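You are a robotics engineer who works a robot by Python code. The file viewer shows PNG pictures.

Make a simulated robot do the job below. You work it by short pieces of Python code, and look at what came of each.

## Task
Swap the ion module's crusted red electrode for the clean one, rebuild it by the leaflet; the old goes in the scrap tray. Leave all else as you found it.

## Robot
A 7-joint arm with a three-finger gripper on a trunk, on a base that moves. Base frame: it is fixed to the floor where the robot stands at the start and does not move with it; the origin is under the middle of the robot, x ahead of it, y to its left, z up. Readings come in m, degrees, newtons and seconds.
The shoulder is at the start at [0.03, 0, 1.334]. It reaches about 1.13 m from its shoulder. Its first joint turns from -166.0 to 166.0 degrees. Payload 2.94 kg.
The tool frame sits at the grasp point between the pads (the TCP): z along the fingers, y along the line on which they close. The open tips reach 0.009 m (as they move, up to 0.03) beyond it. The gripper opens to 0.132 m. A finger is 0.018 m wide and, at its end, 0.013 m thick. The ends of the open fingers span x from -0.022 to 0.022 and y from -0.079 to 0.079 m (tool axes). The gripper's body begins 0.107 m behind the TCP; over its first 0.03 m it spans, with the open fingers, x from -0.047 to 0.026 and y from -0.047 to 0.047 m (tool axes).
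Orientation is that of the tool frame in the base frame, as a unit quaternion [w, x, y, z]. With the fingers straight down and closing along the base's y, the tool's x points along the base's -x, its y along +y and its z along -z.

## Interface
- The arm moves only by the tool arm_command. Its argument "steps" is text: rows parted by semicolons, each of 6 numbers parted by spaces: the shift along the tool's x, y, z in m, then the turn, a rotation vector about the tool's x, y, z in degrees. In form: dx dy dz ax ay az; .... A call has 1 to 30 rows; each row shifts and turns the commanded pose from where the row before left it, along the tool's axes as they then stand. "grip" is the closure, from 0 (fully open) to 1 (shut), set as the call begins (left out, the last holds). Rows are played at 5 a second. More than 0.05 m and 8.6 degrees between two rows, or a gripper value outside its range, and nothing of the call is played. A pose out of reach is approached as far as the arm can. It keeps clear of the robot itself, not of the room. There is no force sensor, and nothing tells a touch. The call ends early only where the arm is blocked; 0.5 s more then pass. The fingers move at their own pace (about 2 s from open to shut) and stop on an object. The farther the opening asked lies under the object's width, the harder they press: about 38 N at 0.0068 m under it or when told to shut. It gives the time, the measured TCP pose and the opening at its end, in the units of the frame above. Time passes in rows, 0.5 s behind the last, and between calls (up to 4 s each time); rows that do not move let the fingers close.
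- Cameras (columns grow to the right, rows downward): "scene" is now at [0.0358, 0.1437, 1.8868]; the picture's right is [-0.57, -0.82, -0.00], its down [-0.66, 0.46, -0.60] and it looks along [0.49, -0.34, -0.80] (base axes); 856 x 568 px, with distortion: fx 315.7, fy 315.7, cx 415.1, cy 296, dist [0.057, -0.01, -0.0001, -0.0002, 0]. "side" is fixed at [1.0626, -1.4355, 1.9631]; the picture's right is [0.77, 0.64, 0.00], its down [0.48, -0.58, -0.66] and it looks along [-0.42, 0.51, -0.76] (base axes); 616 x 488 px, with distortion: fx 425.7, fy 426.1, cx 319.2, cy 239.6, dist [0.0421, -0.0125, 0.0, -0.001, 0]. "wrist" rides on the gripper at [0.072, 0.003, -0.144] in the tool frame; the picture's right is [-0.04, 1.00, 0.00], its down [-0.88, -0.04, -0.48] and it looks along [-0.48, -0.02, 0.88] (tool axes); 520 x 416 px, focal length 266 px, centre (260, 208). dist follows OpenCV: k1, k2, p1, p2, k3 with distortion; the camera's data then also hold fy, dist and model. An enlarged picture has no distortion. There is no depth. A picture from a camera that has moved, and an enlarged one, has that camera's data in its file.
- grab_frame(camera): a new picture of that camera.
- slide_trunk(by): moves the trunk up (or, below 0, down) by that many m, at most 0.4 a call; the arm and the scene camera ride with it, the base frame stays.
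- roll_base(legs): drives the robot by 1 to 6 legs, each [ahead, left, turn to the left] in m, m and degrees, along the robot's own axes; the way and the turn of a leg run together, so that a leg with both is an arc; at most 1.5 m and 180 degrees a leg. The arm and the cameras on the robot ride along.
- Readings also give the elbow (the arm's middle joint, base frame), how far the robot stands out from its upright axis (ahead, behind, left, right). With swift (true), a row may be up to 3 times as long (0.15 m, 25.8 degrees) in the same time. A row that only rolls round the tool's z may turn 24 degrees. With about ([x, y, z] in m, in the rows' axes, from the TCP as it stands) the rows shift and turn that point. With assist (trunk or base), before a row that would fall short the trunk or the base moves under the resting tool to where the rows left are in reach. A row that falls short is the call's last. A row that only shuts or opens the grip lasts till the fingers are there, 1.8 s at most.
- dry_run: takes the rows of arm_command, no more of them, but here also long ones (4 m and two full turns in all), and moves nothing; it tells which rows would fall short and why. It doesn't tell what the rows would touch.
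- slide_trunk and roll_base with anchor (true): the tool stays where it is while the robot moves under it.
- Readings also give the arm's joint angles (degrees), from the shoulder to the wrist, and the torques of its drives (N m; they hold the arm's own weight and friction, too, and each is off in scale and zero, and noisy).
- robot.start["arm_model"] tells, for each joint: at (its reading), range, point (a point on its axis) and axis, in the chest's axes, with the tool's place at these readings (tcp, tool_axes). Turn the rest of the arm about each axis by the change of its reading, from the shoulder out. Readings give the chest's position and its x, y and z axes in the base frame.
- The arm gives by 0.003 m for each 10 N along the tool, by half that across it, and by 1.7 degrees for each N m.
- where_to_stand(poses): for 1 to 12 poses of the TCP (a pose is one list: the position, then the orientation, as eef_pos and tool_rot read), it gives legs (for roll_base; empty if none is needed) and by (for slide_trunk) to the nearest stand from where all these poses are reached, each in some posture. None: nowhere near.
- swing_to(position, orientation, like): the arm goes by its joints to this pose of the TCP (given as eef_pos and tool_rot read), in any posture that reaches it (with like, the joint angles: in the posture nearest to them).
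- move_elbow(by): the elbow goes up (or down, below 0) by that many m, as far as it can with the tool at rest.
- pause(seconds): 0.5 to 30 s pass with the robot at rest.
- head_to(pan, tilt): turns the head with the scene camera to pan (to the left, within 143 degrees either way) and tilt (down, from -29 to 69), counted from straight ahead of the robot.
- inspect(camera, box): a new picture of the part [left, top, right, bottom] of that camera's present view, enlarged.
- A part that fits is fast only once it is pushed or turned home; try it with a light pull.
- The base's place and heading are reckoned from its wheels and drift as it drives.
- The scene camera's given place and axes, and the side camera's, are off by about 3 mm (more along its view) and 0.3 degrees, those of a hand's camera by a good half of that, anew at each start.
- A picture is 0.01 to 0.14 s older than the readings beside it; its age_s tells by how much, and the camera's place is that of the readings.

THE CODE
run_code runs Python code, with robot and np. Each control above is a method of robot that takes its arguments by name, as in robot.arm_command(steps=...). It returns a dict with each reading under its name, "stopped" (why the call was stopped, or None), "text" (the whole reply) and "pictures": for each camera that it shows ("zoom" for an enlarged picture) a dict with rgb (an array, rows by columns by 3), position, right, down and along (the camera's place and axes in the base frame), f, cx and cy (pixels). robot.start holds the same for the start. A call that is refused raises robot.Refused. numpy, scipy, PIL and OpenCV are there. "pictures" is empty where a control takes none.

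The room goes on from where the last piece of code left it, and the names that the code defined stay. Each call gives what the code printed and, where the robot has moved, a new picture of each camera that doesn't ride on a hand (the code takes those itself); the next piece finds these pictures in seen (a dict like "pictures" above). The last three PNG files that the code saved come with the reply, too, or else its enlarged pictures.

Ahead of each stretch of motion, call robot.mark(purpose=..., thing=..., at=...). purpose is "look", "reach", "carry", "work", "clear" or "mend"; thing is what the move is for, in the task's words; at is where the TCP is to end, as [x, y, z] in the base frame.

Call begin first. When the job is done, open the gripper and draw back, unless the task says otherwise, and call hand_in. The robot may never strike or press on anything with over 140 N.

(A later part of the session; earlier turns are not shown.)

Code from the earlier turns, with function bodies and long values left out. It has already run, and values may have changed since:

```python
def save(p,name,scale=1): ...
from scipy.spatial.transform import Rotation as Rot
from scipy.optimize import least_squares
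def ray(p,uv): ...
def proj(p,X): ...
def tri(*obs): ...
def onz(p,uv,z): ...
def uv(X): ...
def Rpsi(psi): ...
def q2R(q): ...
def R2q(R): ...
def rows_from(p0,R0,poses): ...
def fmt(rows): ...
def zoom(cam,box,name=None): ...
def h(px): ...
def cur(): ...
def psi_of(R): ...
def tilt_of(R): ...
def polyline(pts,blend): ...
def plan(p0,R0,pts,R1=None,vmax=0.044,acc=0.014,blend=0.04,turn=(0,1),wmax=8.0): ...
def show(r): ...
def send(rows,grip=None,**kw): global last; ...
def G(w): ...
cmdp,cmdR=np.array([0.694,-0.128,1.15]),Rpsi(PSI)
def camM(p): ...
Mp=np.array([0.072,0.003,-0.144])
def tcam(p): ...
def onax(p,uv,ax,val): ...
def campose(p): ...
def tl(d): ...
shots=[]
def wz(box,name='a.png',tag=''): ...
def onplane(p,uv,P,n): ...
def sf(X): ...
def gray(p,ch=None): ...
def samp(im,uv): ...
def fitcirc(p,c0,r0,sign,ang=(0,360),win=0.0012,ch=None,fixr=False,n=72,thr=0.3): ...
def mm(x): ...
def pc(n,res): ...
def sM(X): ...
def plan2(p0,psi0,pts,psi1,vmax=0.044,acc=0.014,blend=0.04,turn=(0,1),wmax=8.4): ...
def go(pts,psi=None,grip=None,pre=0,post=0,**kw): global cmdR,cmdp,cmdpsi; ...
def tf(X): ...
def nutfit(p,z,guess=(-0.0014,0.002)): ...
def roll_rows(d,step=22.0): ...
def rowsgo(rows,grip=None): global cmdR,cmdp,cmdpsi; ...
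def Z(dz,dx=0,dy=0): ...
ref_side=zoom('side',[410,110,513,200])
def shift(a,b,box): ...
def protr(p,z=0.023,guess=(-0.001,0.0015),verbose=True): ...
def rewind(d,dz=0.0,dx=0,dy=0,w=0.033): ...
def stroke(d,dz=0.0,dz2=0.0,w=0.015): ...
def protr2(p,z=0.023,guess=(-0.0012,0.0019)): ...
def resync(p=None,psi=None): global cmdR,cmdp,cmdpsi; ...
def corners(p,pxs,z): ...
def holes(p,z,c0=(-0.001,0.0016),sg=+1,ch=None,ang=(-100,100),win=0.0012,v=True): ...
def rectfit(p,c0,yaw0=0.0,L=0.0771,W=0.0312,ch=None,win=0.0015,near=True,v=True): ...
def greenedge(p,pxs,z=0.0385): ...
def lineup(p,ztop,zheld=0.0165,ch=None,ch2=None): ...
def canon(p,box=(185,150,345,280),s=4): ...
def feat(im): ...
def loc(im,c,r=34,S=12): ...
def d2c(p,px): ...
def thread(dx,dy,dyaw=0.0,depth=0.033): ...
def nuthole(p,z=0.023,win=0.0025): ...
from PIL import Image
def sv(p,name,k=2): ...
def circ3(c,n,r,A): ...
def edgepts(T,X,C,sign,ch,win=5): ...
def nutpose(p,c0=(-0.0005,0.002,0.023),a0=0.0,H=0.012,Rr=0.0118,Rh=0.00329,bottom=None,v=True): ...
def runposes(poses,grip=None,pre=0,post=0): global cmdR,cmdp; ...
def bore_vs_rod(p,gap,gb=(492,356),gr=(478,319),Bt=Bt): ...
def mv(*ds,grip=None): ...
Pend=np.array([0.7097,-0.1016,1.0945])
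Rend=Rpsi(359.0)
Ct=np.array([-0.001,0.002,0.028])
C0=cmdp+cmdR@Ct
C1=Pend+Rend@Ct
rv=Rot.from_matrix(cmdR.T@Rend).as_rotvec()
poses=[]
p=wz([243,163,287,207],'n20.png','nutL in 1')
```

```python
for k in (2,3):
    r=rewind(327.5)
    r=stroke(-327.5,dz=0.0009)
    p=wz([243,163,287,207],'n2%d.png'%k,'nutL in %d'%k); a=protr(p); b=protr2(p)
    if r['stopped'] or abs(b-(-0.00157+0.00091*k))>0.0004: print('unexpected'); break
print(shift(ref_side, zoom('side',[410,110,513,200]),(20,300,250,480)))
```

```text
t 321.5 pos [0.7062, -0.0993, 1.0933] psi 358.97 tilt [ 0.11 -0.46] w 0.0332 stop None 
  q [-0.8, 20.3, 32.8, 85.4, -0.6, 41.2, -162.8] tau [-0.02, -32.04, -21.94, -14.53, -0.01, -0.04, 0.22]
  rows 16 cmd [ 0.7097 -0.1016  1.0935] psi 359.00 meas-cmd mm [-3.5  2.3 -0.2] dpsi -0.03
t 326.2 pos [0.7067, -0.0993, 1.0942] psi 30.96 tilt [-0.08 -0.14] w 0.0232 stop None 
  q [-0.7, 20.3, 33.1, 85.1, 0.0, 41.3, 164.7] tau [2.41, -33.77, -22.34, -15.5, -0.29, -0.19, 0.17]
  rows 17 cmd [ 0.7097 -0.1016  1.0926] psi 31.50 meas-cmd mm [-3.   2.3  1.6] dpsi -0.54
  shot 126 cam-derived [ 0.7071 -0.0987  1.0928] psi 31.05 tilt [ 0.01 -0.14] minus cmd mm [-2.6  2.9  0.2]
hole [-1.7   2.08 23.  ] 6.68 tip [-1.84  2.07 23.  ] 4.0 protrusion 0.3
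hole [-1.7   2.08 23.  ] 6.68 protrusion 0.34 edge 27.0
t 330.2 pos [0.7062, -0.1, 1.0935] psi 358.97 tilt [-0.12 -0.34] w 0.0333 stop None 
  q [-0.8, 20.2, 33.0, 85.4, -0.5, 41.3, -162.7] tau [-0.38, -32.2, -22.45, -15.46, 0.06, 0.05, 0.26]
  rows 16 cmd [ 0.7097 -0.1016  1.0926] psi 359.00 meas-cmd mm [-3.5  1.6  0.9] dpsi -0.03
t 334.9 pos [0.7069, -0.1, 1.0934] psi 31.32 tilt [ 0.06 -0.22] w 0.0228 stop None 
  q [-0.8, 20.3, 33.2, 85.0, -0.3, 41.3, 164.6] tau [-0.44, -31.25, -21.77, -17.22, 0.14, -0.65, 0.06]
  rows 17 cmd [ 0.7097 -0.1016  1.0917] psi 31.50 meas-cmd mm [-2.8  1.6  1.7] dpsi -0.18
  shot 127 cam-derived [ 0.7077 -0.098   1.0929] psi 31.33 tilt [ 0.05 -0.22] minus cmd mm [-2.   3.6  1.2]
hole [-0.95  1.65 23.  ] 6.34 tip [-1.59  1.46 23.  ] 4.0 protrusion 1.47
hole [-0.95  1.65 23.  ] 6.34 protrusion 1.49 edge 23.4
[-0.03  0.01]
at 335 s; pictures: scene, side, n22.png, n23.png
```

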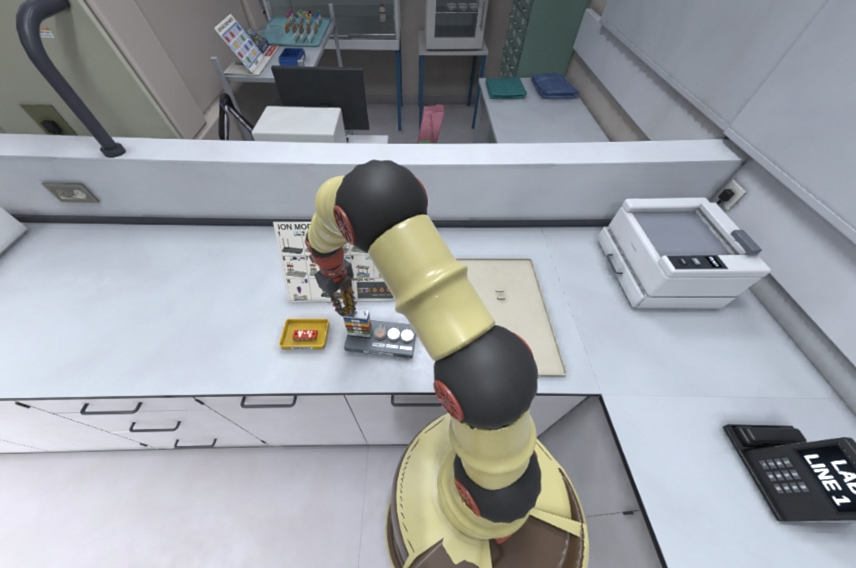

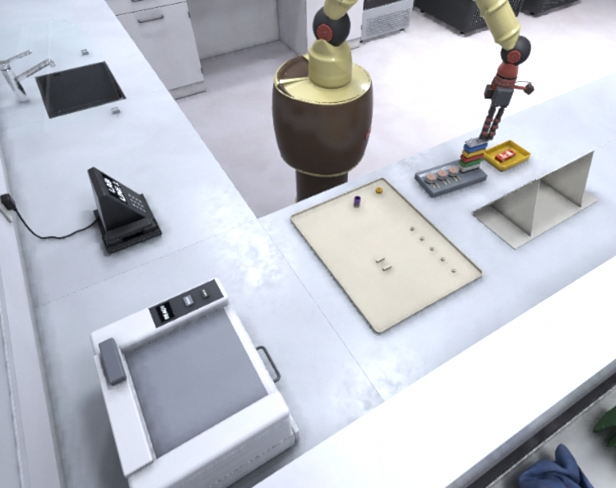

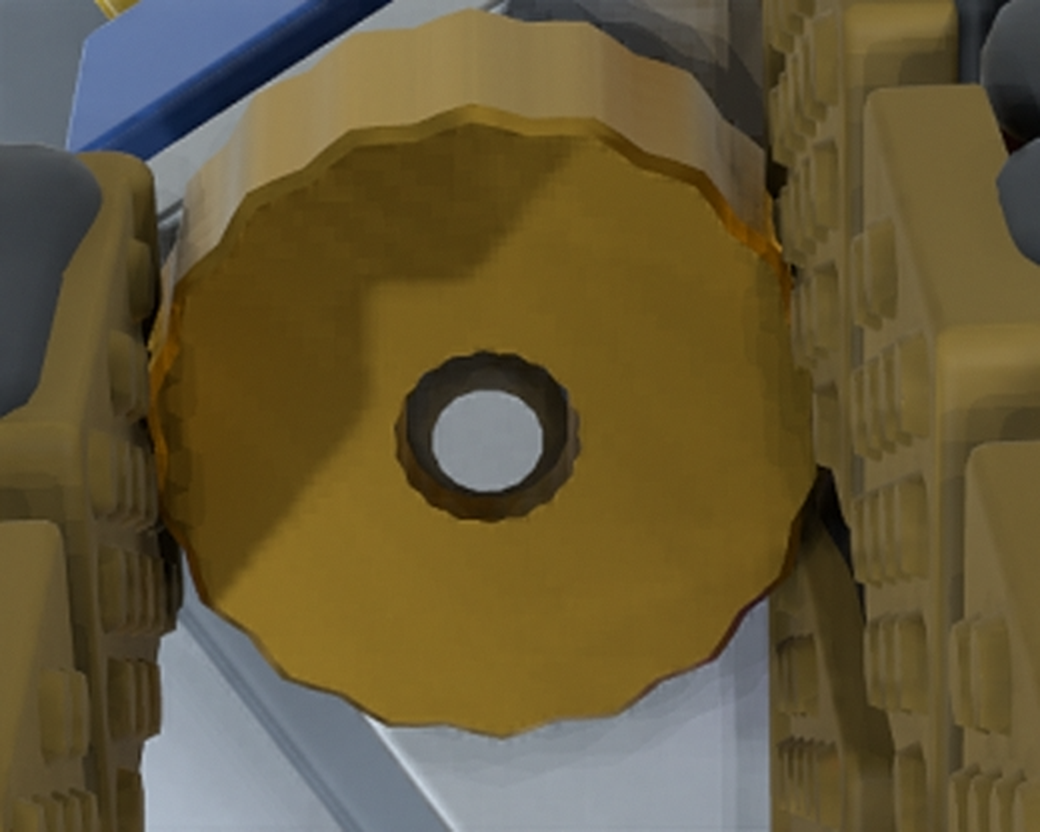

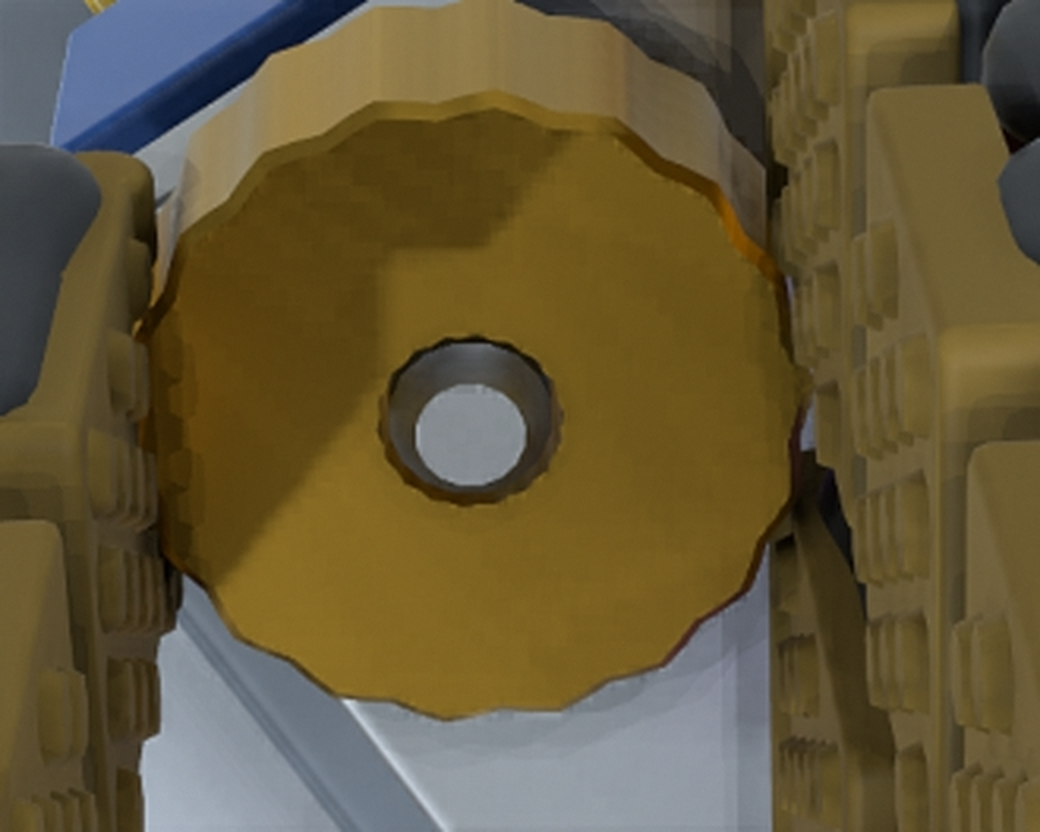

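```python
def protr3(p,z=0.023,guess=(-0.001,0.0017),v=True):
    T=tcam(p); slope=(Mp[0]+0.001)/(z-Mp[2])
    # near (-x) half of the rim: yellow against the grey behind
    c=np.array([guess[0],guess[1],z])
    im=gray(T,(1,0,-1))
    def rimpts(c,angs,win):
        A=np.radians(angs); D=np.stack([np.cos(A),np.sin(A),0*A],1); t=np.linspace(-win,win,61)
        X=c+D[:,None,:]*(0.0118+t)[None,:,None]; I=samp(im,proj(T,X.reshape(-1,3))).reshape(len(A),-1)
        k=(-np.gradient(I,axis=1)).argmax(1); return c+D*(0.0118+t[k])[:,None]
    # rod tip
    best=None
    for dx in (-0.0015,-0.0007,0,0.0007,0.0015):
      for dy in (-0.0005,0.0003):
        t=fitcirc(T,c+[dx,dy,0],0.002,-1,win=0.0006,ch=(0,0,1)); sc=t[2]+abs(t[1]-0.002)
        if best is None or sc<best[0]: best=(sc,t)
    tip=best[1][0]; c[1]=tip[1]
    for win in (0.0018,0.001):
        Q=rimpts(c,np.arange(140,220,1.),win)
        s=least_squares(lambda x:np.hypot(Q[:,0]-x[0],Q[:,1]-c[1])-0.0118,[c[0]],loss='cauchy',f_scale=0.0003,x_scale=0.001); c[0]=s.x[0]
    pr=(c[0]-tip[0])/slope
    # knurl phase
    ang=np.arange(120,240,0.5); Q=rimpts(c,ang,0.0009); rr=np.hypot(*(Q-c)[:,:2].T); rr=rr-np.polyval(np.polyfit(ang,rr,3),ang)
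    ph=np.degrees(np.angle((rr*np.exp(18j*np.radians(ang))).sum()))/18%20
    if v: print('rim',mm(c),'tip',mm(tip),mm(2*best[1][1]),'protrusion',mm(pr),'knurl %.1f'%ph)
    return pr,ph
for i in (8,9,10,11,15,16,18,23,24,25,26,27,123,125,126,127):
    print(i,shots[i][0],end=' : ')
    try: protr3(shots[i][1])
    except Exception as e: print(e)
```

```text
8 at nut R open : rim [-1.18  2.13 23.  ] tip [-2.15  2.13 23.  ] 4.06 protrusion 2.21 knurl 8.6
9 nut R closed : rim [-1.62  1.9  23.  ] tip [-2.58  1.9  23.  ] 4.07 protrusion 2.21 knurl 8.6
10 nut R 60 : rim [-0.93  1.49 23.  ] tip [-1.74  1.49 23.  ] 4.01 protrusion 1.85 knurl 16.1
11 nut R 320 : rim [-0.24  1.47 23.  ] tip [-0.87  1.47 23.  ] 4.05 protrusion 1.45 knurl 15.9
15 nut R stroke 2 : rim [-1.06  1.8  23.  ] tip [-1.34  1.8  23.  ] 3.99 protrusion 0.64 knurl 15.4
16 nut R stroke 3 : rim [-1.88  2.15 23.  ] tip [-1.63  2.15 23.  ] 4.01 protrusion -0.55 knurl 11.9
18 nut R stroke 4 : rim [-1.65  2.19 23.  ] tip [-1.04  2.19 23.  ] 3.98 protrusion -1.38 knurl 9.4
23 at nut L open : rim [-0.74  1.32 23.  ] tip [-1.73  1.32 23.  ] 4.05 protrusion 2.26 knurl 8.6
24 nut L stroke : rim [-0.29  1.43 23.  ] tip [-0.91  1.43 23.  ] 4.0 protrusion 1.4 knurl 16.8
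25 nut L stroke : rim [-1.42  2.09 23.  ] tip [-1.55  2.09 23.  ] 4.0 protrusion 0.29 knurl 9.6
26 nut L stroke : rim [-1.56  2.18 23.  ] tip [-1.35  2.18 23.  ] 3.98 protrusion -0.48 knurl 4.0
27 nut L stroke : rim [-2.11  1.96 23.  ] tip [-1.47  1.96 23.  ] 3.97 protrusion -1.45 knurl 19.1
123 nutL at thread start : rim [-1.02  1.44 23.  ] tip [-0.26  1.44 23.  ] 3.95 protrusion -1.74 knurl 12.3
125 nutL in 1 : rim [-1.79  2.21 23.  ] tip [-1.32  2.21 23.  ] 3.98 protrusion -1.06 knurl 12.1
126 nutL in 2 : rim [-1.91  2.07 23.  ] tip [-1.84  2.07 23.  ] 4.0 protrusion -0.16 knurl 19.3
127 nutL in 3 : rim [-1.18  1.46 23.  ] tip [-1.59  1.46 23.  ] 4.0 protrusion 0.92 knurl 6.4
at 335 s; pictures: none, as the robot has not moved
```

```python
r=rewind(327.5)
r=stroke(-327.5,dz=0.0009)
p=wz([243,163,287,207],'n24.png','nutL in 4'); protr3(p)
```

```text
t 339.0 pos [0.7064, -0.1005, 1.0934] psi 359.20 tilt [ 0.11 -0.23] w 0.033 stop None 
  q [-0.7, 20.2, 33.1, 85.3, -0.2, 41.1, -163.3] tau [1.47, -30.72, -21.56, -15.04, -0.05, -0.25, 0.21]
  rows 16 cmd [ 0.7097 -0.1016  1.0917] psi 359.00 meas-cmd mm [-3.3  1.1  1.7] dpsi 0.20
t 343.6 pos [0.7073, -0.0989, 1.0919] psi 31.10 tilt [0.08 0.14] w 0.0231 stop None 
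  q [-0.6, 20.4, 33.2, 85.0, 0.2, 41.1, 164.3] tau [2.8, -31.16, -21.4, -15.29, -0.34, 0.12, 0.27]
  rows 17 cmd [ 0.7097 -0.1016  1.0908] psi 31.50 meas-cmd mm [-2.4  2.7  1.1] dpsi -0.40
  shot 128 cam-derived [ 0.7079 -0.0972  1.0917] psi 31.18 tilt [0.01 0.14] minus cmd mm [-1.8  4.4  0.9]
rim [-2.16  1.94 23.  ] tip [-2.96  1.94 23.  ] 4.02 protrusion 1.84 knurl 13.5
at 344 s; pictures: scene, side, n24.png
```

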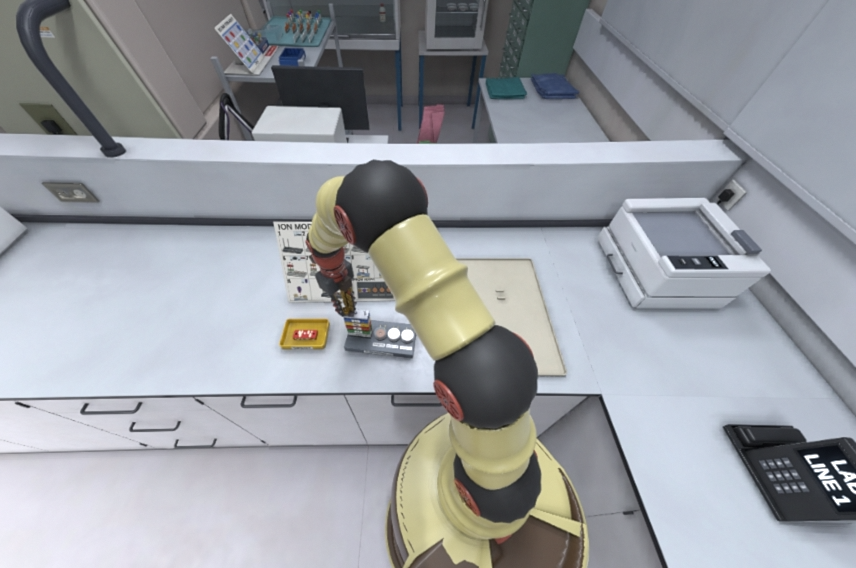

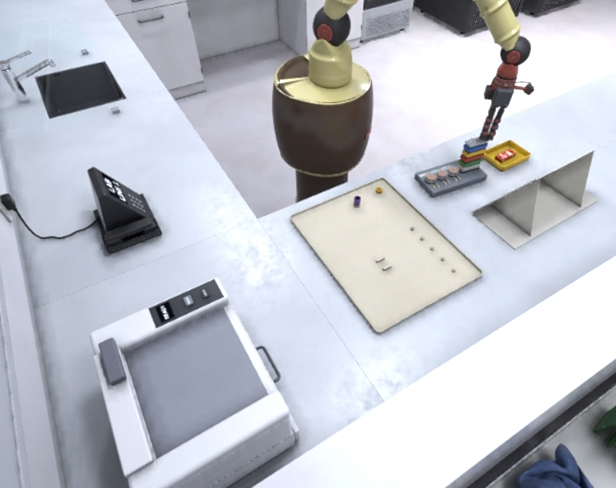

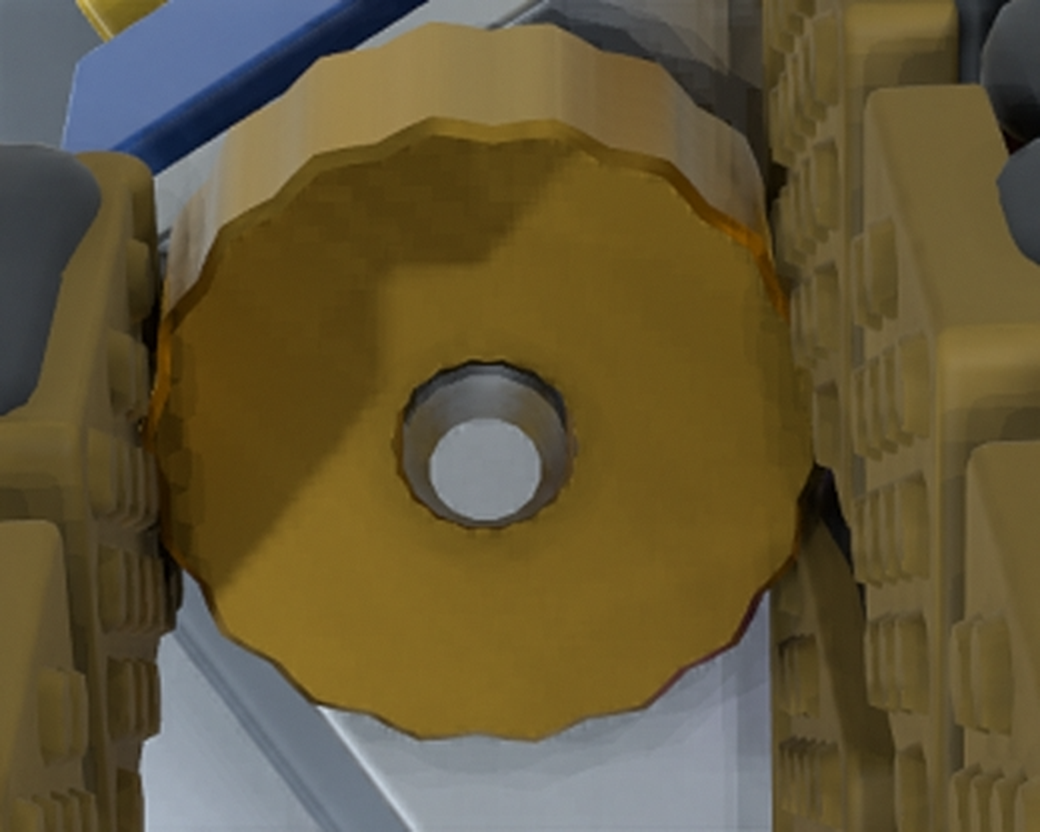

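```python
import os,glob
fs=sorted(glob.glob('*.png'),key=os.path.getmtime); print(len(fs),fs[:60])
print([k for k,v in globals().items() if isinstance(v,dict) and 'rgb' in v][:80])
z=zoom('scene',[268,215,408,308],'leaf_now.png')
```

```text
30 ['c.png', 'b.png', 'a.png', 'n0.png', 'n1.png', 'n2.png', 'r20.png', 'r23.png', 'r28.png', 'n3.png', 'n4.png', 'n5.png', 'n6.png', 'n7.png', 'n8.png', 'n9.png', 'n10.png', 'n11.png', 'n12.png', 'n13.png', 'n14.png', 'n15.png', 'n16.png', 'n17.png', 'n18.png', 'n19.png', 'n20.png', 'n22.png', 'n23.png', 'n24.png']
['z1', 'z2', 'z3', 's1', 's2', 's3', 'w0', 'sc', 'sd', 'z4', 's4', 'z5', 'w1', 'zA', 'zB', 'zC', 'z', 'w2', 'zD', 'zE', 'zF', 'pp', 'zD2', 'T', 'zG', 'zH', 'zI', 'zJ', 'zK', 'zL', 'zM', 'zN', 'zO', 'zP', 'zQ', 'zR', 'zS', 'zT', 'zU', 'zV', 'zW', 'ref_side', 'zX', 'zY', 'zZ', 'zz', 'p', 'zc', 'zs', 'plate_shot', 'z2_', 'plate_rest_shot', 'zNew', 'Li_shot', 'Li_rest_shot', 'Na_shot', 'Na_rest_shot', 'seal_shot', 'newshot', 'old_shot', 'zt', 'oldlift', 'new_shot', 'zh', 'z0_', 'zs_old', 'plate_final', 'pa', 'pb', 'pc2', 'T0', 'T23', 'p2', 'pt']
at 344 s; pictures: leaf_now.png
```

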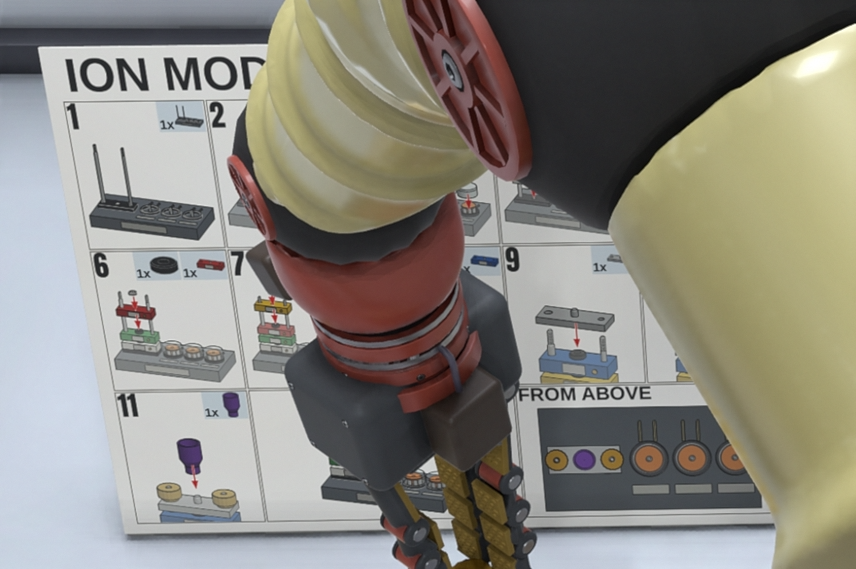

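```python
ims=[np.asarray(globals()[k]['rgb']).astype(np.uint8) for k in ('z1','z2','z3','z4','z5','zA','zB','zC') ]
W=Image.new('RGB',(1712,1136))
for i,im in enumerate(ims): 
    W.paste(Image.fromarray(im).resize((570,378)),((i%3)*570,(i//3)*378))
W.save('old.png')
```

```text
at 344 s; pictures: old.png
```

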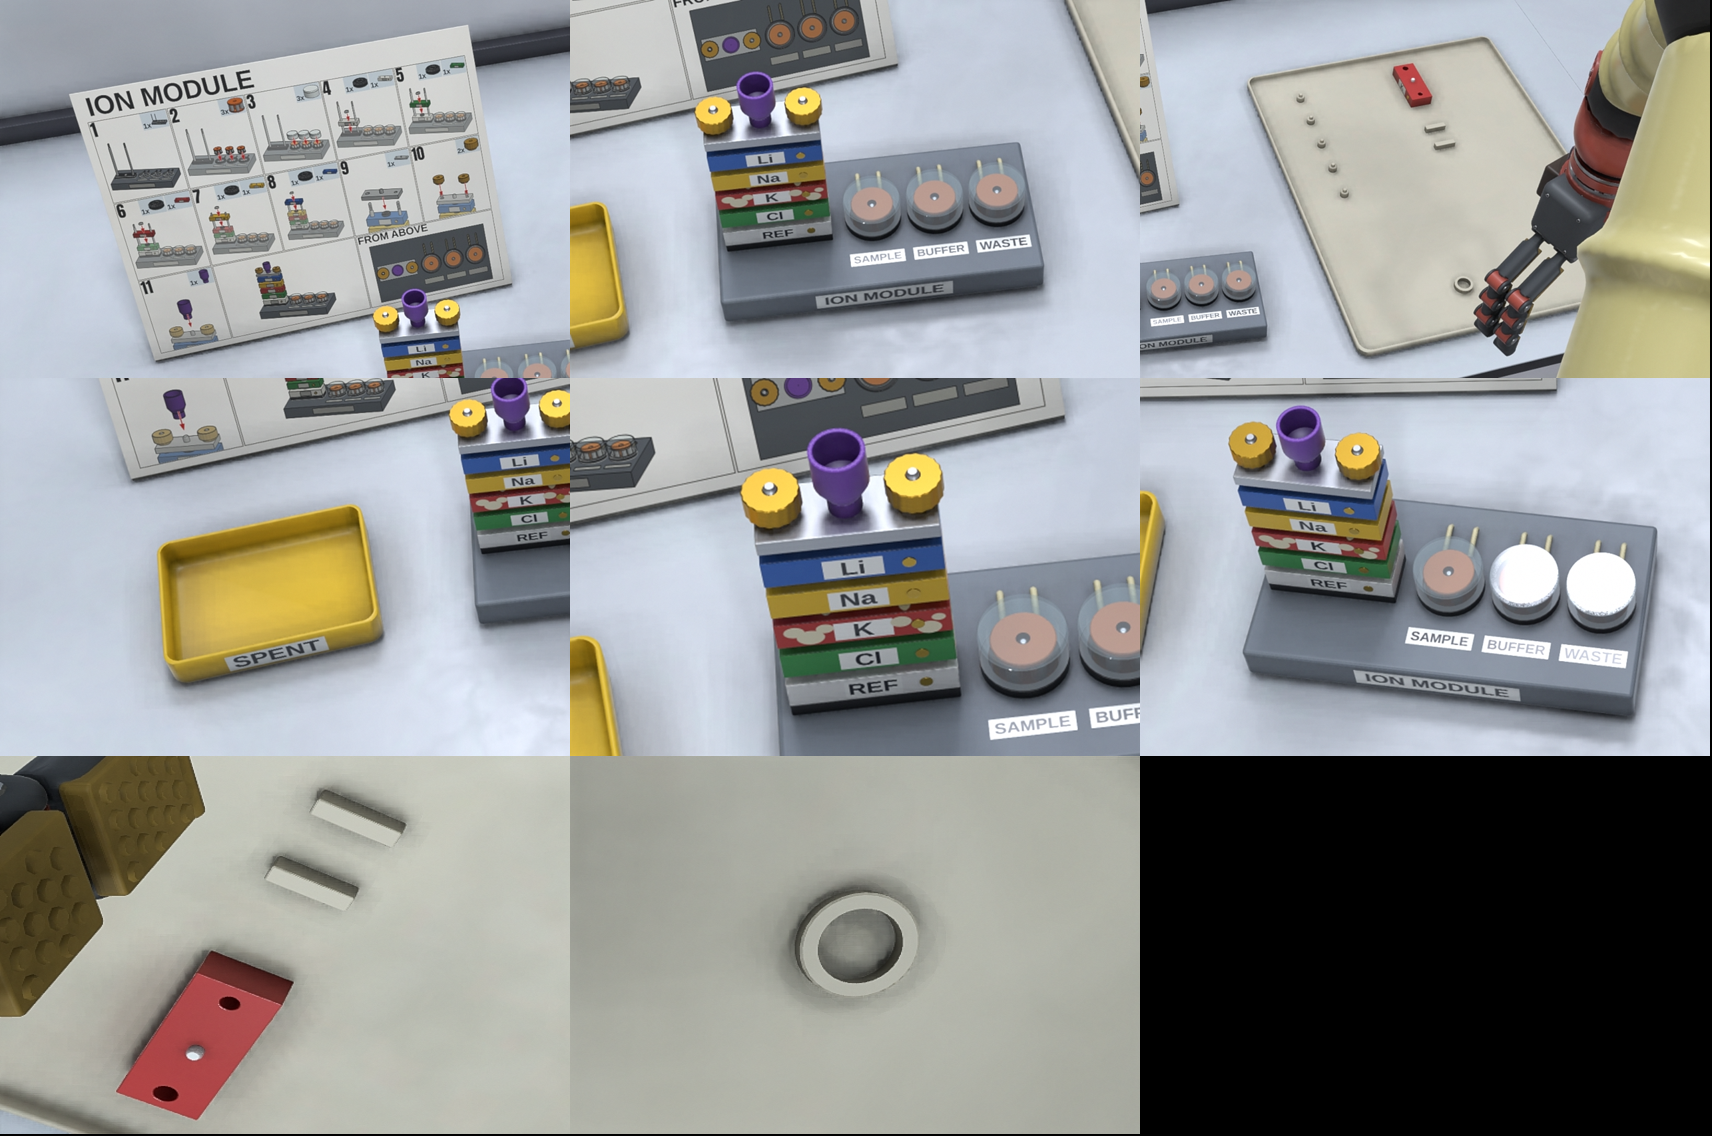

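```python
def rewind2(d,dz=0.0,dx=0,dy=0,w=0.033):
    s=np.sign(d); n=int(np.ceil((abs(d)-16)/23.9))
    rr=[Z(0),np.array([dx,dy,dz,0,0,-8*s])]+[np.array([0,0,0,0,0,-(d-16*s)/n])]*n+[np.array([0,0,0,0,0,-8*s])]
    return rowsgo(rr,grip=G(w))
r=rewind2(211.5)
r=stroke(-115,dz=0.0002)
p=wz([243,163,287,207],'n25.png','nutL in 5'); protr3(p)
print(shift(ref_side, zoom('side',[410,110,513,200]),(20,300,250,480)))
```

```text
t 347.1 pos [0.7068, -0.0998, 1.091] psi 242.93 tilt [-0.2  -0.12] w 0.0333 stop None 
  q [-0.7, 20.5, 33.1, 85.1, -0.2, 41.2, -46.9] tau [-0.27, -32.41, -21.57, -15.01, 0.04, 0.03, 0.22]
  rows 12 cmd [ 0.7097 -0.1016  1.0908] psi 243.00 meas-cmd mm [-2.9  1.8  0.2] dpsi -0.07
t 349.9 pos [0.707, -0.0995, 1.0905] psi 127.54 tilt [-0.1   0.05] w 0.023 stop None 
  q [-0.6, 20.5, 33.2, 85.1, 0.2, 41.1, 67.8] tau [1.99, -32.89, -22.71, -15.98, -0.27, -0.04, 0.16]
  rows 8 cmd [ 0.7097 -0.1016  1.0906] psi 128.00 meas-cmd mm [-2.7  2.1 -0.1] dpsi -0.46
  shot 129 cam-derived [ 0.707  -0.0972  1.0898] psi 127.61 tilt [-0.15  0.16] minus cmd mm [-2.7  4.4 -0.8]
rim [-2.28  1.3  23.  ] tip [-3.24  1.3  23.  ] 4.05 protrusion 2.2 knurl 6.2
[-0.05  0.06]
at 350 s; pictures: scene, side, n25.png
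```

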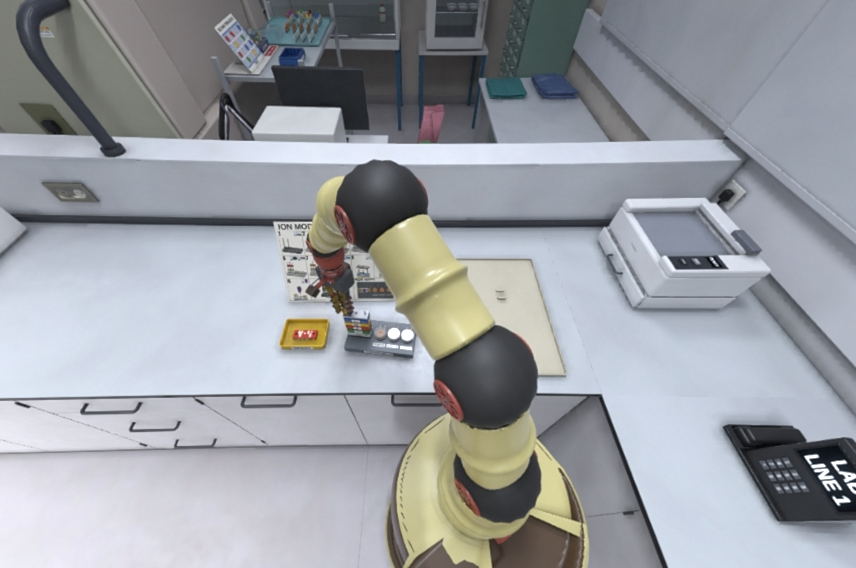

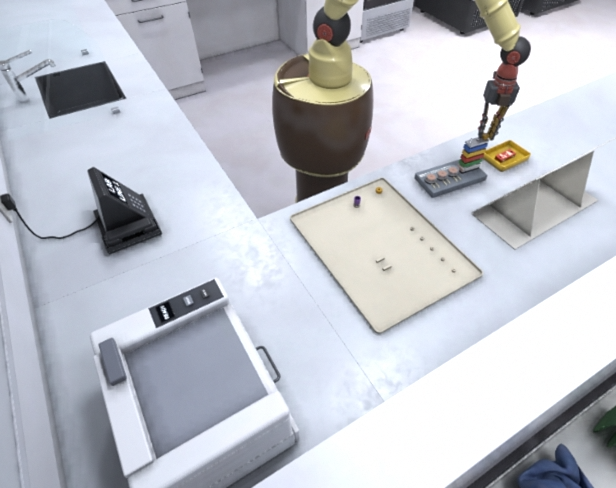

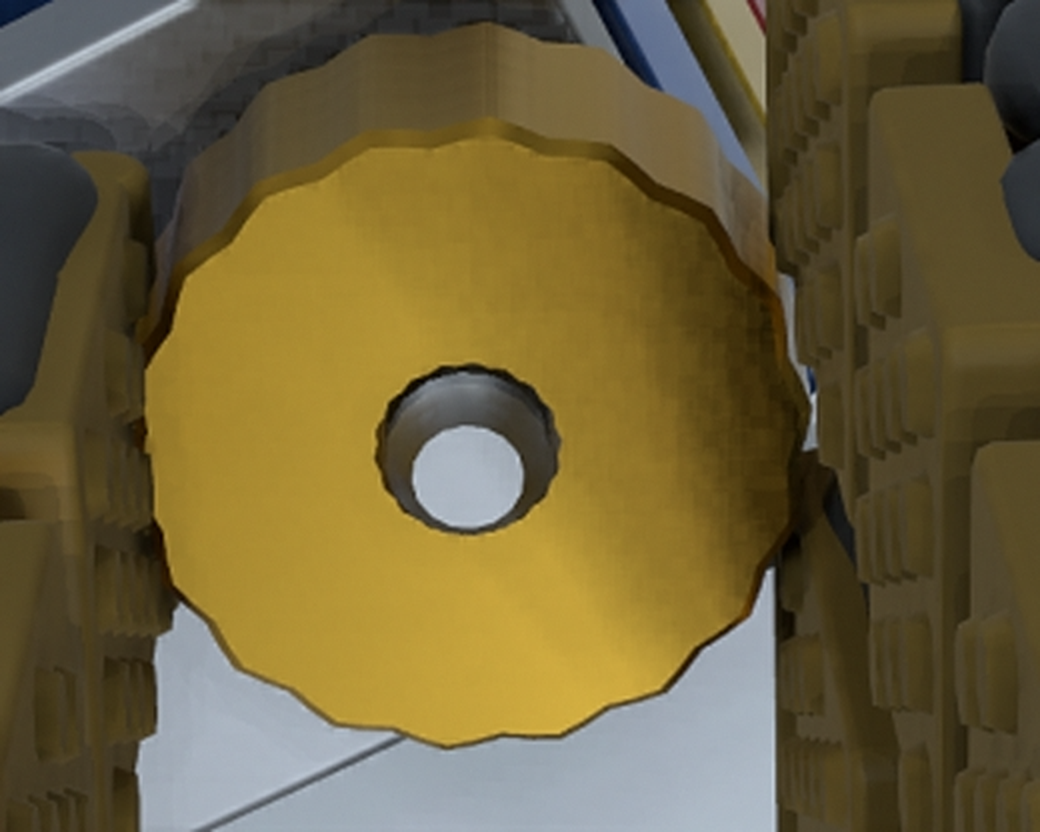

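```python
def snug(step=-14,nmax=4,tag='',ph0=None):
    for k in range(nmax):
        r=rowsgo([np.array([0,0,0,0,0,-step/2])]*2)
        p=wz([243,163,287,207],'n26.png',tag+' snug %d'%k); pr,ph=protr3(p)
        s=shift(ref_side, zoom('side',[410,110,513,200]),(20,300,250,480))
        slip=(ph-ph0+10)%20-10; print('  >> slip %.1f'%slip,'module',s,'tau7',r['joint torques'][6])
        if abs(slip)>2.5 or np.abs(s).max()>0.6 or r['stopped'] or abs(r['joint torques'][6]-0.2)>0.3: break
    return ph
ph=snug(tag='nutL',ph0=6.2)
```

```text
t 350.7 pos [0.707, -0.0996, 1.0905] psi 113.83 tilt [-0.1   0.06] w 0.023 stop None 
  q [-0.6, 20.5, 33.2, 85.1, 0.2, 41.1, 81.6] tau [2.33, -33.41, -21.95, -15.6, -0.08, -0.11, 0.31]
  rows 2 cmd [ 0.7097 -0.1016  1.0906] psi 114.00 meas-cmd mm [-2.7  2.  -0.1] dpsi -0.17
  shot 130 cam-derived [ 0.7076 -0.0974  1.09  ] psi 113.80 tilt [-0.16  0.17] minus cmd mm [-2.1  4.2 -0.6]
rim [-2.36  1.29 23.  ] tip [-3.25  1.29 23.  ] 4.05 protrusion 2.05 knurl 5.9
  >> slip -0.3 module [-0.03  0.07] tau7 0.31
t 351.4 pos [0.7069, -0.0997, 1.0907] psi 99.98 tilt [ 0.01 -0.16] w 0.023 stop None 
  q [-0.6, 20.4, 33.2, 85.1, 0.1, 40.9, 95.7] tau [1.87, -31.83, -22.14, -16.02, -0.22, 0.2, 0.28]
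  rows 2 cmd [ 0.7097 -0.1016  1.0906] psi 100.00 meas-cmd mm [-2.8  1.9  0.1] dpsi -0.02
  shot 131 cam-derived [ 0.7078 -0.0974  1.0916] psi 99.95 tilt [-0.01  0.14] minus cmd mm [-1.9  4.2  1. ]
rim [-2.39  1.31 23.  ] tip [-3.31  1.31 23.  ] 4.05 protrusion 2.09 knurl 6.1
  >> slip -0.1 module [-0.04  0.05] tau7 0.28
t 352.2 pos [0.7069, -0.0998, 1.0907] psi 85.70 tilt [-0.08  0.08] w 0.023 stop None 
  q [-0.7, 20.3, 33.2, 85.2, 0.0, 40.9, 110.0] tau [-0.09, -32.99, -21.49, -13.77, 0.0, 1.03, 0.22]
  rows 2 cmd [ 0.7097 -0.1016  1.0906] psi 86.00 meas-cmd mm [-2.8  1.8  0.1] dpsi -0.30
  shot 132 cam-derived [ 0.708  -0.0965  1.0908] psi 85.67 tilt [0.06 0.04] minus cmd mm [-1.7  5.1  0.2]
rim [-2.39  1.32 23.  ] tip [-3.31  1.32 23.  ] 4.04 protrusion 2.1 knurl 6.2
  >> slip -0.0 module [-0.07  0.04] tau7 0.22
t 353.9 pos [0.7068, -0.0998, 1.0907] psi 71.77 tilt [ 0.16 -0.03] w 0.023 stop None 
  q [-0.7, 20.3, 33.2, 85.3, 0.0, 40.9, 123.9] tau [0.42, -32.42, -20.81, -13.39, 0.2, 1.02, 0.14]
  rows 2 cmd [ 0.7097 -0.1016  1.0906] psi 72.00 meas-cmd mm [-2.9  1.8  0.1] dpsi -0.23
  shot 133 cam-derived [ 0.7076 -0.0983  1.0897] psi 71.84 tilt [0.08 0.02] minus cmd mm [-2.1  3.3 -0.9]
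rim [-2.37  1.32 23.  ] tip [-3.32  1.32 23.  ] 4.04 protrusion 2.19 knurl 5.9
  >> slip -0.3 module [-0.06  0.05] tau7 0.14
at 354 s; pictures: scene, side, n26.png
```

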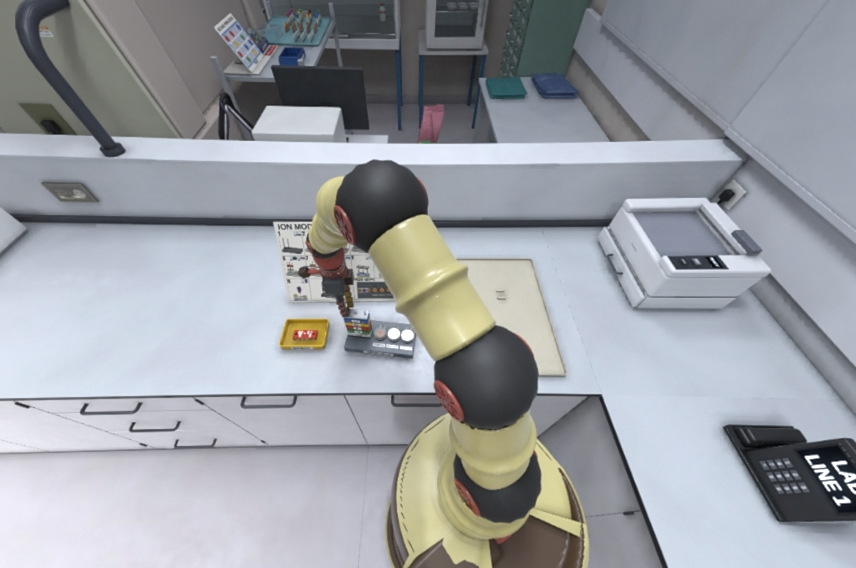

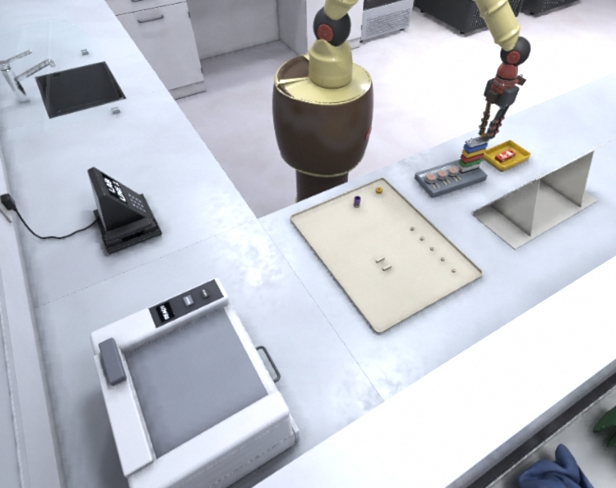

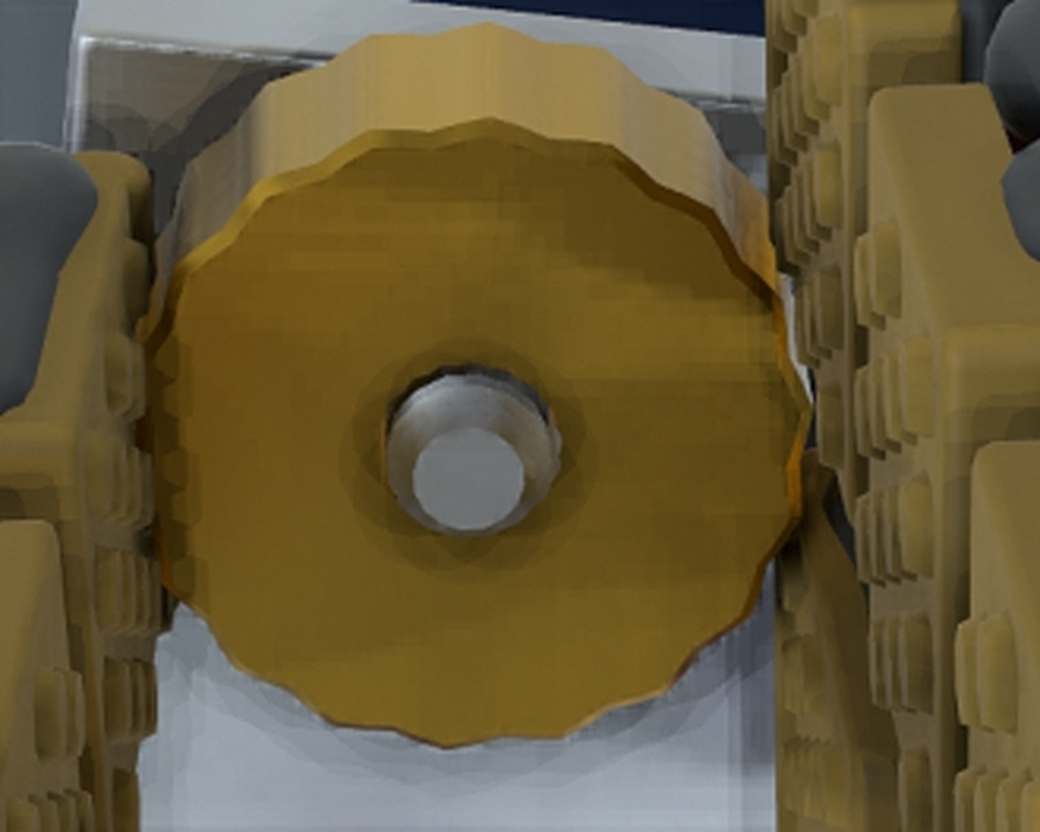

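```python
ph=snug(step=-13.5,nmax=3,tag='nutL',ph0=6.1)
```

```text
t 354.8 pos [0.7069, -0.0998, 1.0906] psi 58.15 tilt [0. 0.] w 0.023 stop None 
  q [-0.6, 20.4, 33.2, 85.1, 0.1, 41.0, 137.4] tau [2.32, -32.82, -23.09, -16.21, -0.21, 0.32, 0.17]
  rows 2 cmd [ 0.7097 -0.1016  1.0906] psi 58.50 meas-cmd mm [-2.8  1.8 -0. ] dpsi -0.35
  shot 134 cam-derived [ 0.7072 -0.0989  1.0905] psi 58.14 tilt [0.05 0.1 ] minus cmd mm [-2.5  2.7 -0.1]
rim [-2.34  1.28 23.  ] tip [-3.35  1.28 23.  ] 4.06 protrusion 2.3 knurl 5.9
  >> slip -0.2 module [-0.03  0.08] tau7 0.17
t 355.9 pos [0.7069, -0.0998, 1.0906] psi 45.03 tilt [ 0.04 -0.11] w 0.023 stop None 
  q [-0.7, 20.3, 33.2, 85.2, 0.0, 40.9, 150.7] tau [0.23, -32.96, -21.33, -13.67, -0.06, 0.85, 0.26]
  rows 2 cmd [ 0.7097 -0.1016  1.0906] psi 45.00 meas-cmd mm [-2.8  1.8 -0. ] dpsi 0.03
  shot 135 cam-derived [ 0.7083 -0.0978  1.0906] psi 44.97 tilt [ 0.05 -0.1 ] minus cmd mm [-1.4  3.8  0. ]
rim [-2.34  1.31 23.  ] tip [-3.34  1.31 23.  ] 4.05 protrusion 2.29 knurl 5.8
  >> slip -0.3 module [-0.08  0.05] tau7 0.26
t 356.8 pos [0.7068, -0.0998, 1.0905] psi 31.21 tilt [ 0.03 -0.11] w 0.023 stop None 
  q [-0.7, 20.3, 33.3, 85.2, 0.0, 40.9, 164.5] tau [-0.28, -33.01, -21.21, -12.95, 0.04, 0.92, 0.17]
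  rows 2 cmd [ 0.7097 -0.1016  1.0906] psi 31.50 meas-cmd mm [-2.9  1.8 -0.1] dpsi -0.29
  shot 136 cam-derived [ 0.7073 -0.0974  1.0909] psi 31.24 tilt [0.13 0.02] minus cmd mm [-2.4  4.2  0.3]
rim [-2.33  1.32 23.  ] tip [-3.35  1.32 23.  ] 4.04 protrusion 2.33 knurl 5.9
  >> slip -0.2 module [-0.05  0.07] tau7 0.17
at 357 s; pictures: scene, side, n26.png
```

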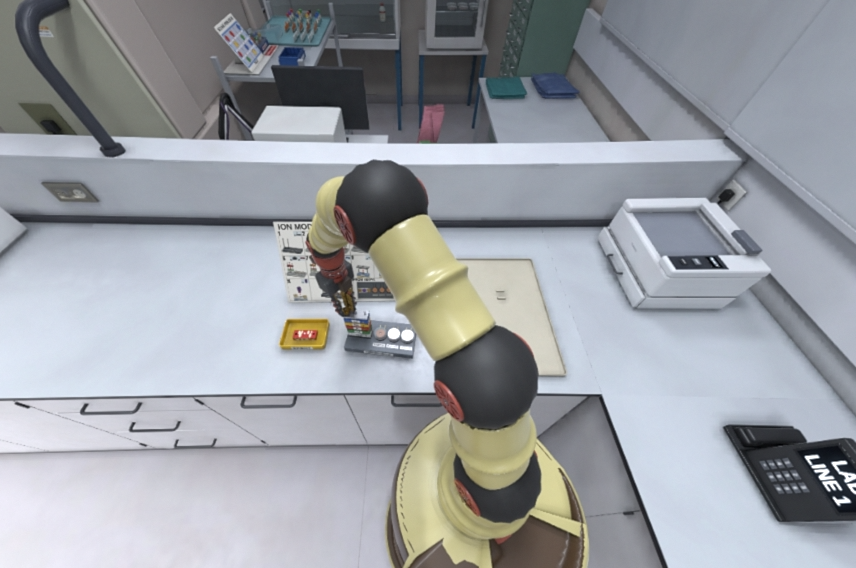

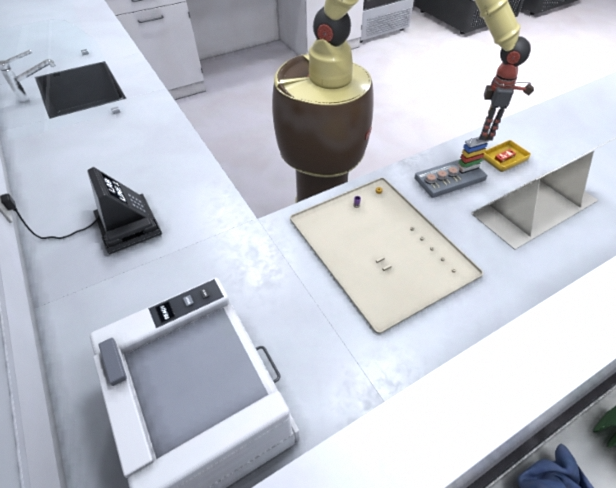

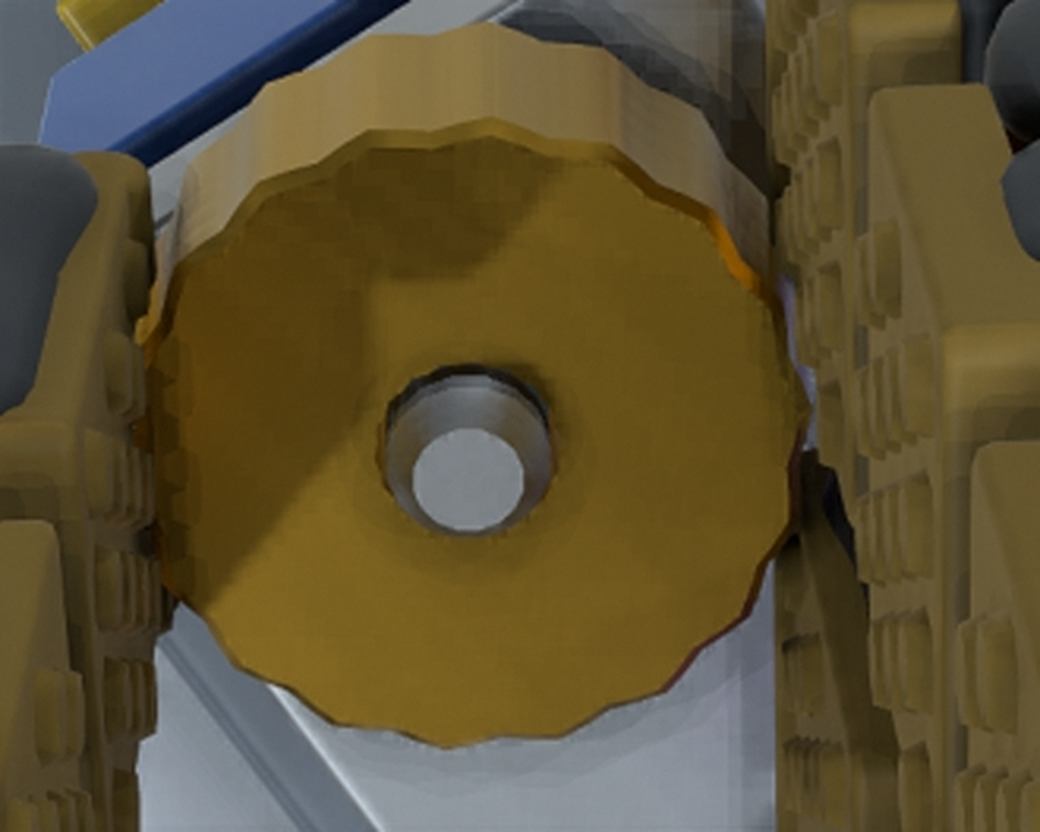

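```python
r=rewind2(120.0)
r=rowsgo([Z(0),Z(0),np.array([0,0,0,0,0,6.]),np.array([0,0,0,0,0,6.])],grip=G(0.015))
p=wz([243,163,287,207],'n27.png','nutL regrip'); pr,ph=protr3(p)
s=shift(ref_side, zoom('side',[410,110,513,200]),(20,300,250,480)); print(s)
if abs((ph-6.2+10)%20-10)<2.5 and np.abs(s).max()<0.6: ph=snug(step=-13.5,nmax=4,tag='nutL',ph0=ph)
```

```text
t 359.5 pos [0.7085, -0.1002, 1.0916] psi 151.62 tilt [ 0.17 -0.28] w 0.0331 stop None 
  q [-0.8, 20.4, 33.1, 85.1, -0.5, 41.0, 44.6] tau [-0.49, -31.81, -20.68, -13.94, 0.04, 0.29, 0.18]
  rows 8 cmd [ 0.7097 -0.1016  1.0906] psi 151.50 meas-cmd mm [-1.2  1.4  1. ] dpsi 0.12
t 361.7 pos [0.7065, -0.0997, 1.0909] psi 139.40 tilt [-0.01 -0.36] w 0.0232 stop None 
  q [-0.8, 20.5, 33.1, 85.1, -0.3, 41.1, 56.7] tau [0.71, -34.19, -22.8, -16.1, 0.01, -0.49, 0.22]
  rows 4 cmd [ 0.7097 -0.1016  1.0906] psi 139.50 meas-cmd mm [-3.2  1.9  0.3] dpsi -0.10
  shot 137 cam-derived [ 0.7064 -0.0973  1.0913] psi 139.30 tilt [-0.13 -0.27] minus cmd mm [-3.3  4.3  0.7]
rim [-2.4   2.04 23.  ] tip [-3.58  2.04 23.  ] 4.05 protrusion 2.7 knurl 7.1
[-0.04  0.07]
t 362.4 pos [0.7065, -0.0995, 1.0909] psi 126.00 tilt [-0.16 -0.31] w 0.0232 stop None 
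  q [-0.8, 20.6, 33.1, 85.0, -0.3, 41.2, 70.0] tau [0.09, -32.56, -23.16, -18.85, -0.01, -0.61, 0.14]
  rows 2 cmd [ 0.7097 -0.1016  1.0906] psi 126.00 meas-cmd mm [-3.2  2.1  0.3] dpsi -0.00
  shot 138 cam-derived [ 0.7073 -0.0972  1.0914] psi 126.11 tilt [-0.13 -0.28] minus cmd mm [-2.4  4.4  0.8]
rim [-2.42  2.04 23.  ] tip [-3.59  2.04 23.  ] 4.05 protrusion 2.67 knurl 7.2
  >> slip 0.1 module [-0.03  0.07] tau7 0.14
t 363.1 pos [0.7065, -0.0994, 1.0908] psi 112.43 tilt [-0.1  -0.35] w 0.0232 stop None 
  q [-0.7, 20.5, 33.1, 85.0, -0.2, 41.2, 83.4] tau [1.9, -34.78, -22.42, -16.75, -0.14, -0.33, 0.3]
  rows 2 cmd [ 0.7097 -0.1016  1.0906] psi 112.50 meas-cmd mm [-3.2  2.2  0.2] dpsi -0.07
  shot 139 cam-derived [ 0.7064 -0.0974  1.091 ] psi 112.50 tilt [-0.2  -0.22] minus cmd mm [-3.3  4.2  0.4]
rim [-2.46  1.47 23.  ] tip [-1.27  1.47 23.  ] 3.55 protrusion -2.72 knurl 4.7
  >> slip -2.4 module [-0.04  0.07] tau7 0.3
t 363.8 pos [0.7064, -0.0995, 1.0908] psi 98.92 tilt [-0.17  0.15] w 0.0232 stop None 
  q [-0.5, 20.4, 33.2, 85.1, 0.4, 41.0, 96.4] tau [2.33, -33.49, -22.64, -16.5, -0.11, -0.19, 0.06]
  rows 2 cmd [ 0.7097 -0.1016  1.0906] psi 99.00 meas-cmd mm [-3.3  2.1  0.2] dpsi -0.08
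  shot 140 cam-derived [ 0.7066 -0.0979  1.0907] psi 98.90 tilt [-0.15  0.28] minus cmd mm [-3.1  3.7  0.1]
rim [-2.47  1.7  23.  ] tip [-1.76  1.7  23.  ] 4.6 protrusion -1.62 knurl 5.4
  >> slip -1.7 module [-0.04  0.07] tau7 0.06
t 364.5 pos [0.7065, -0.0993, 1.0908] psi 85.22 tilt [-0.08  0.08] w 0.0232 stop None 
  q [-0.5, 20.5, 33.2, 85.1, 0.3, 41.0, 110.0] tau [3.84, -33.44, -23.06, -17.36, -0.37, -0.83, 0.23]
  rows 2 cmd [ 0.7097 -0.1016  1.0906] psi 85.50 meas-cmd mm [-3.2  2.3  0.2] dpsi -0.28
  shot 141 cam-derived [ 0.7078 -0.0974  1.0908] psi 85.22 tilt [-0.02  0.2 ] minus cmd mm [-1.9  4.2  0.2]
rim [-2.47  2.06 23.  ] tip [-3.53  2.06 23.  ] 4.04 protrusion 2.44 knurl 7.0
  >> slip -0.1 module [-0.05  0.07] tau7 0.23
at 367 s; pictures: scene, side, n27.png, n26.png
```

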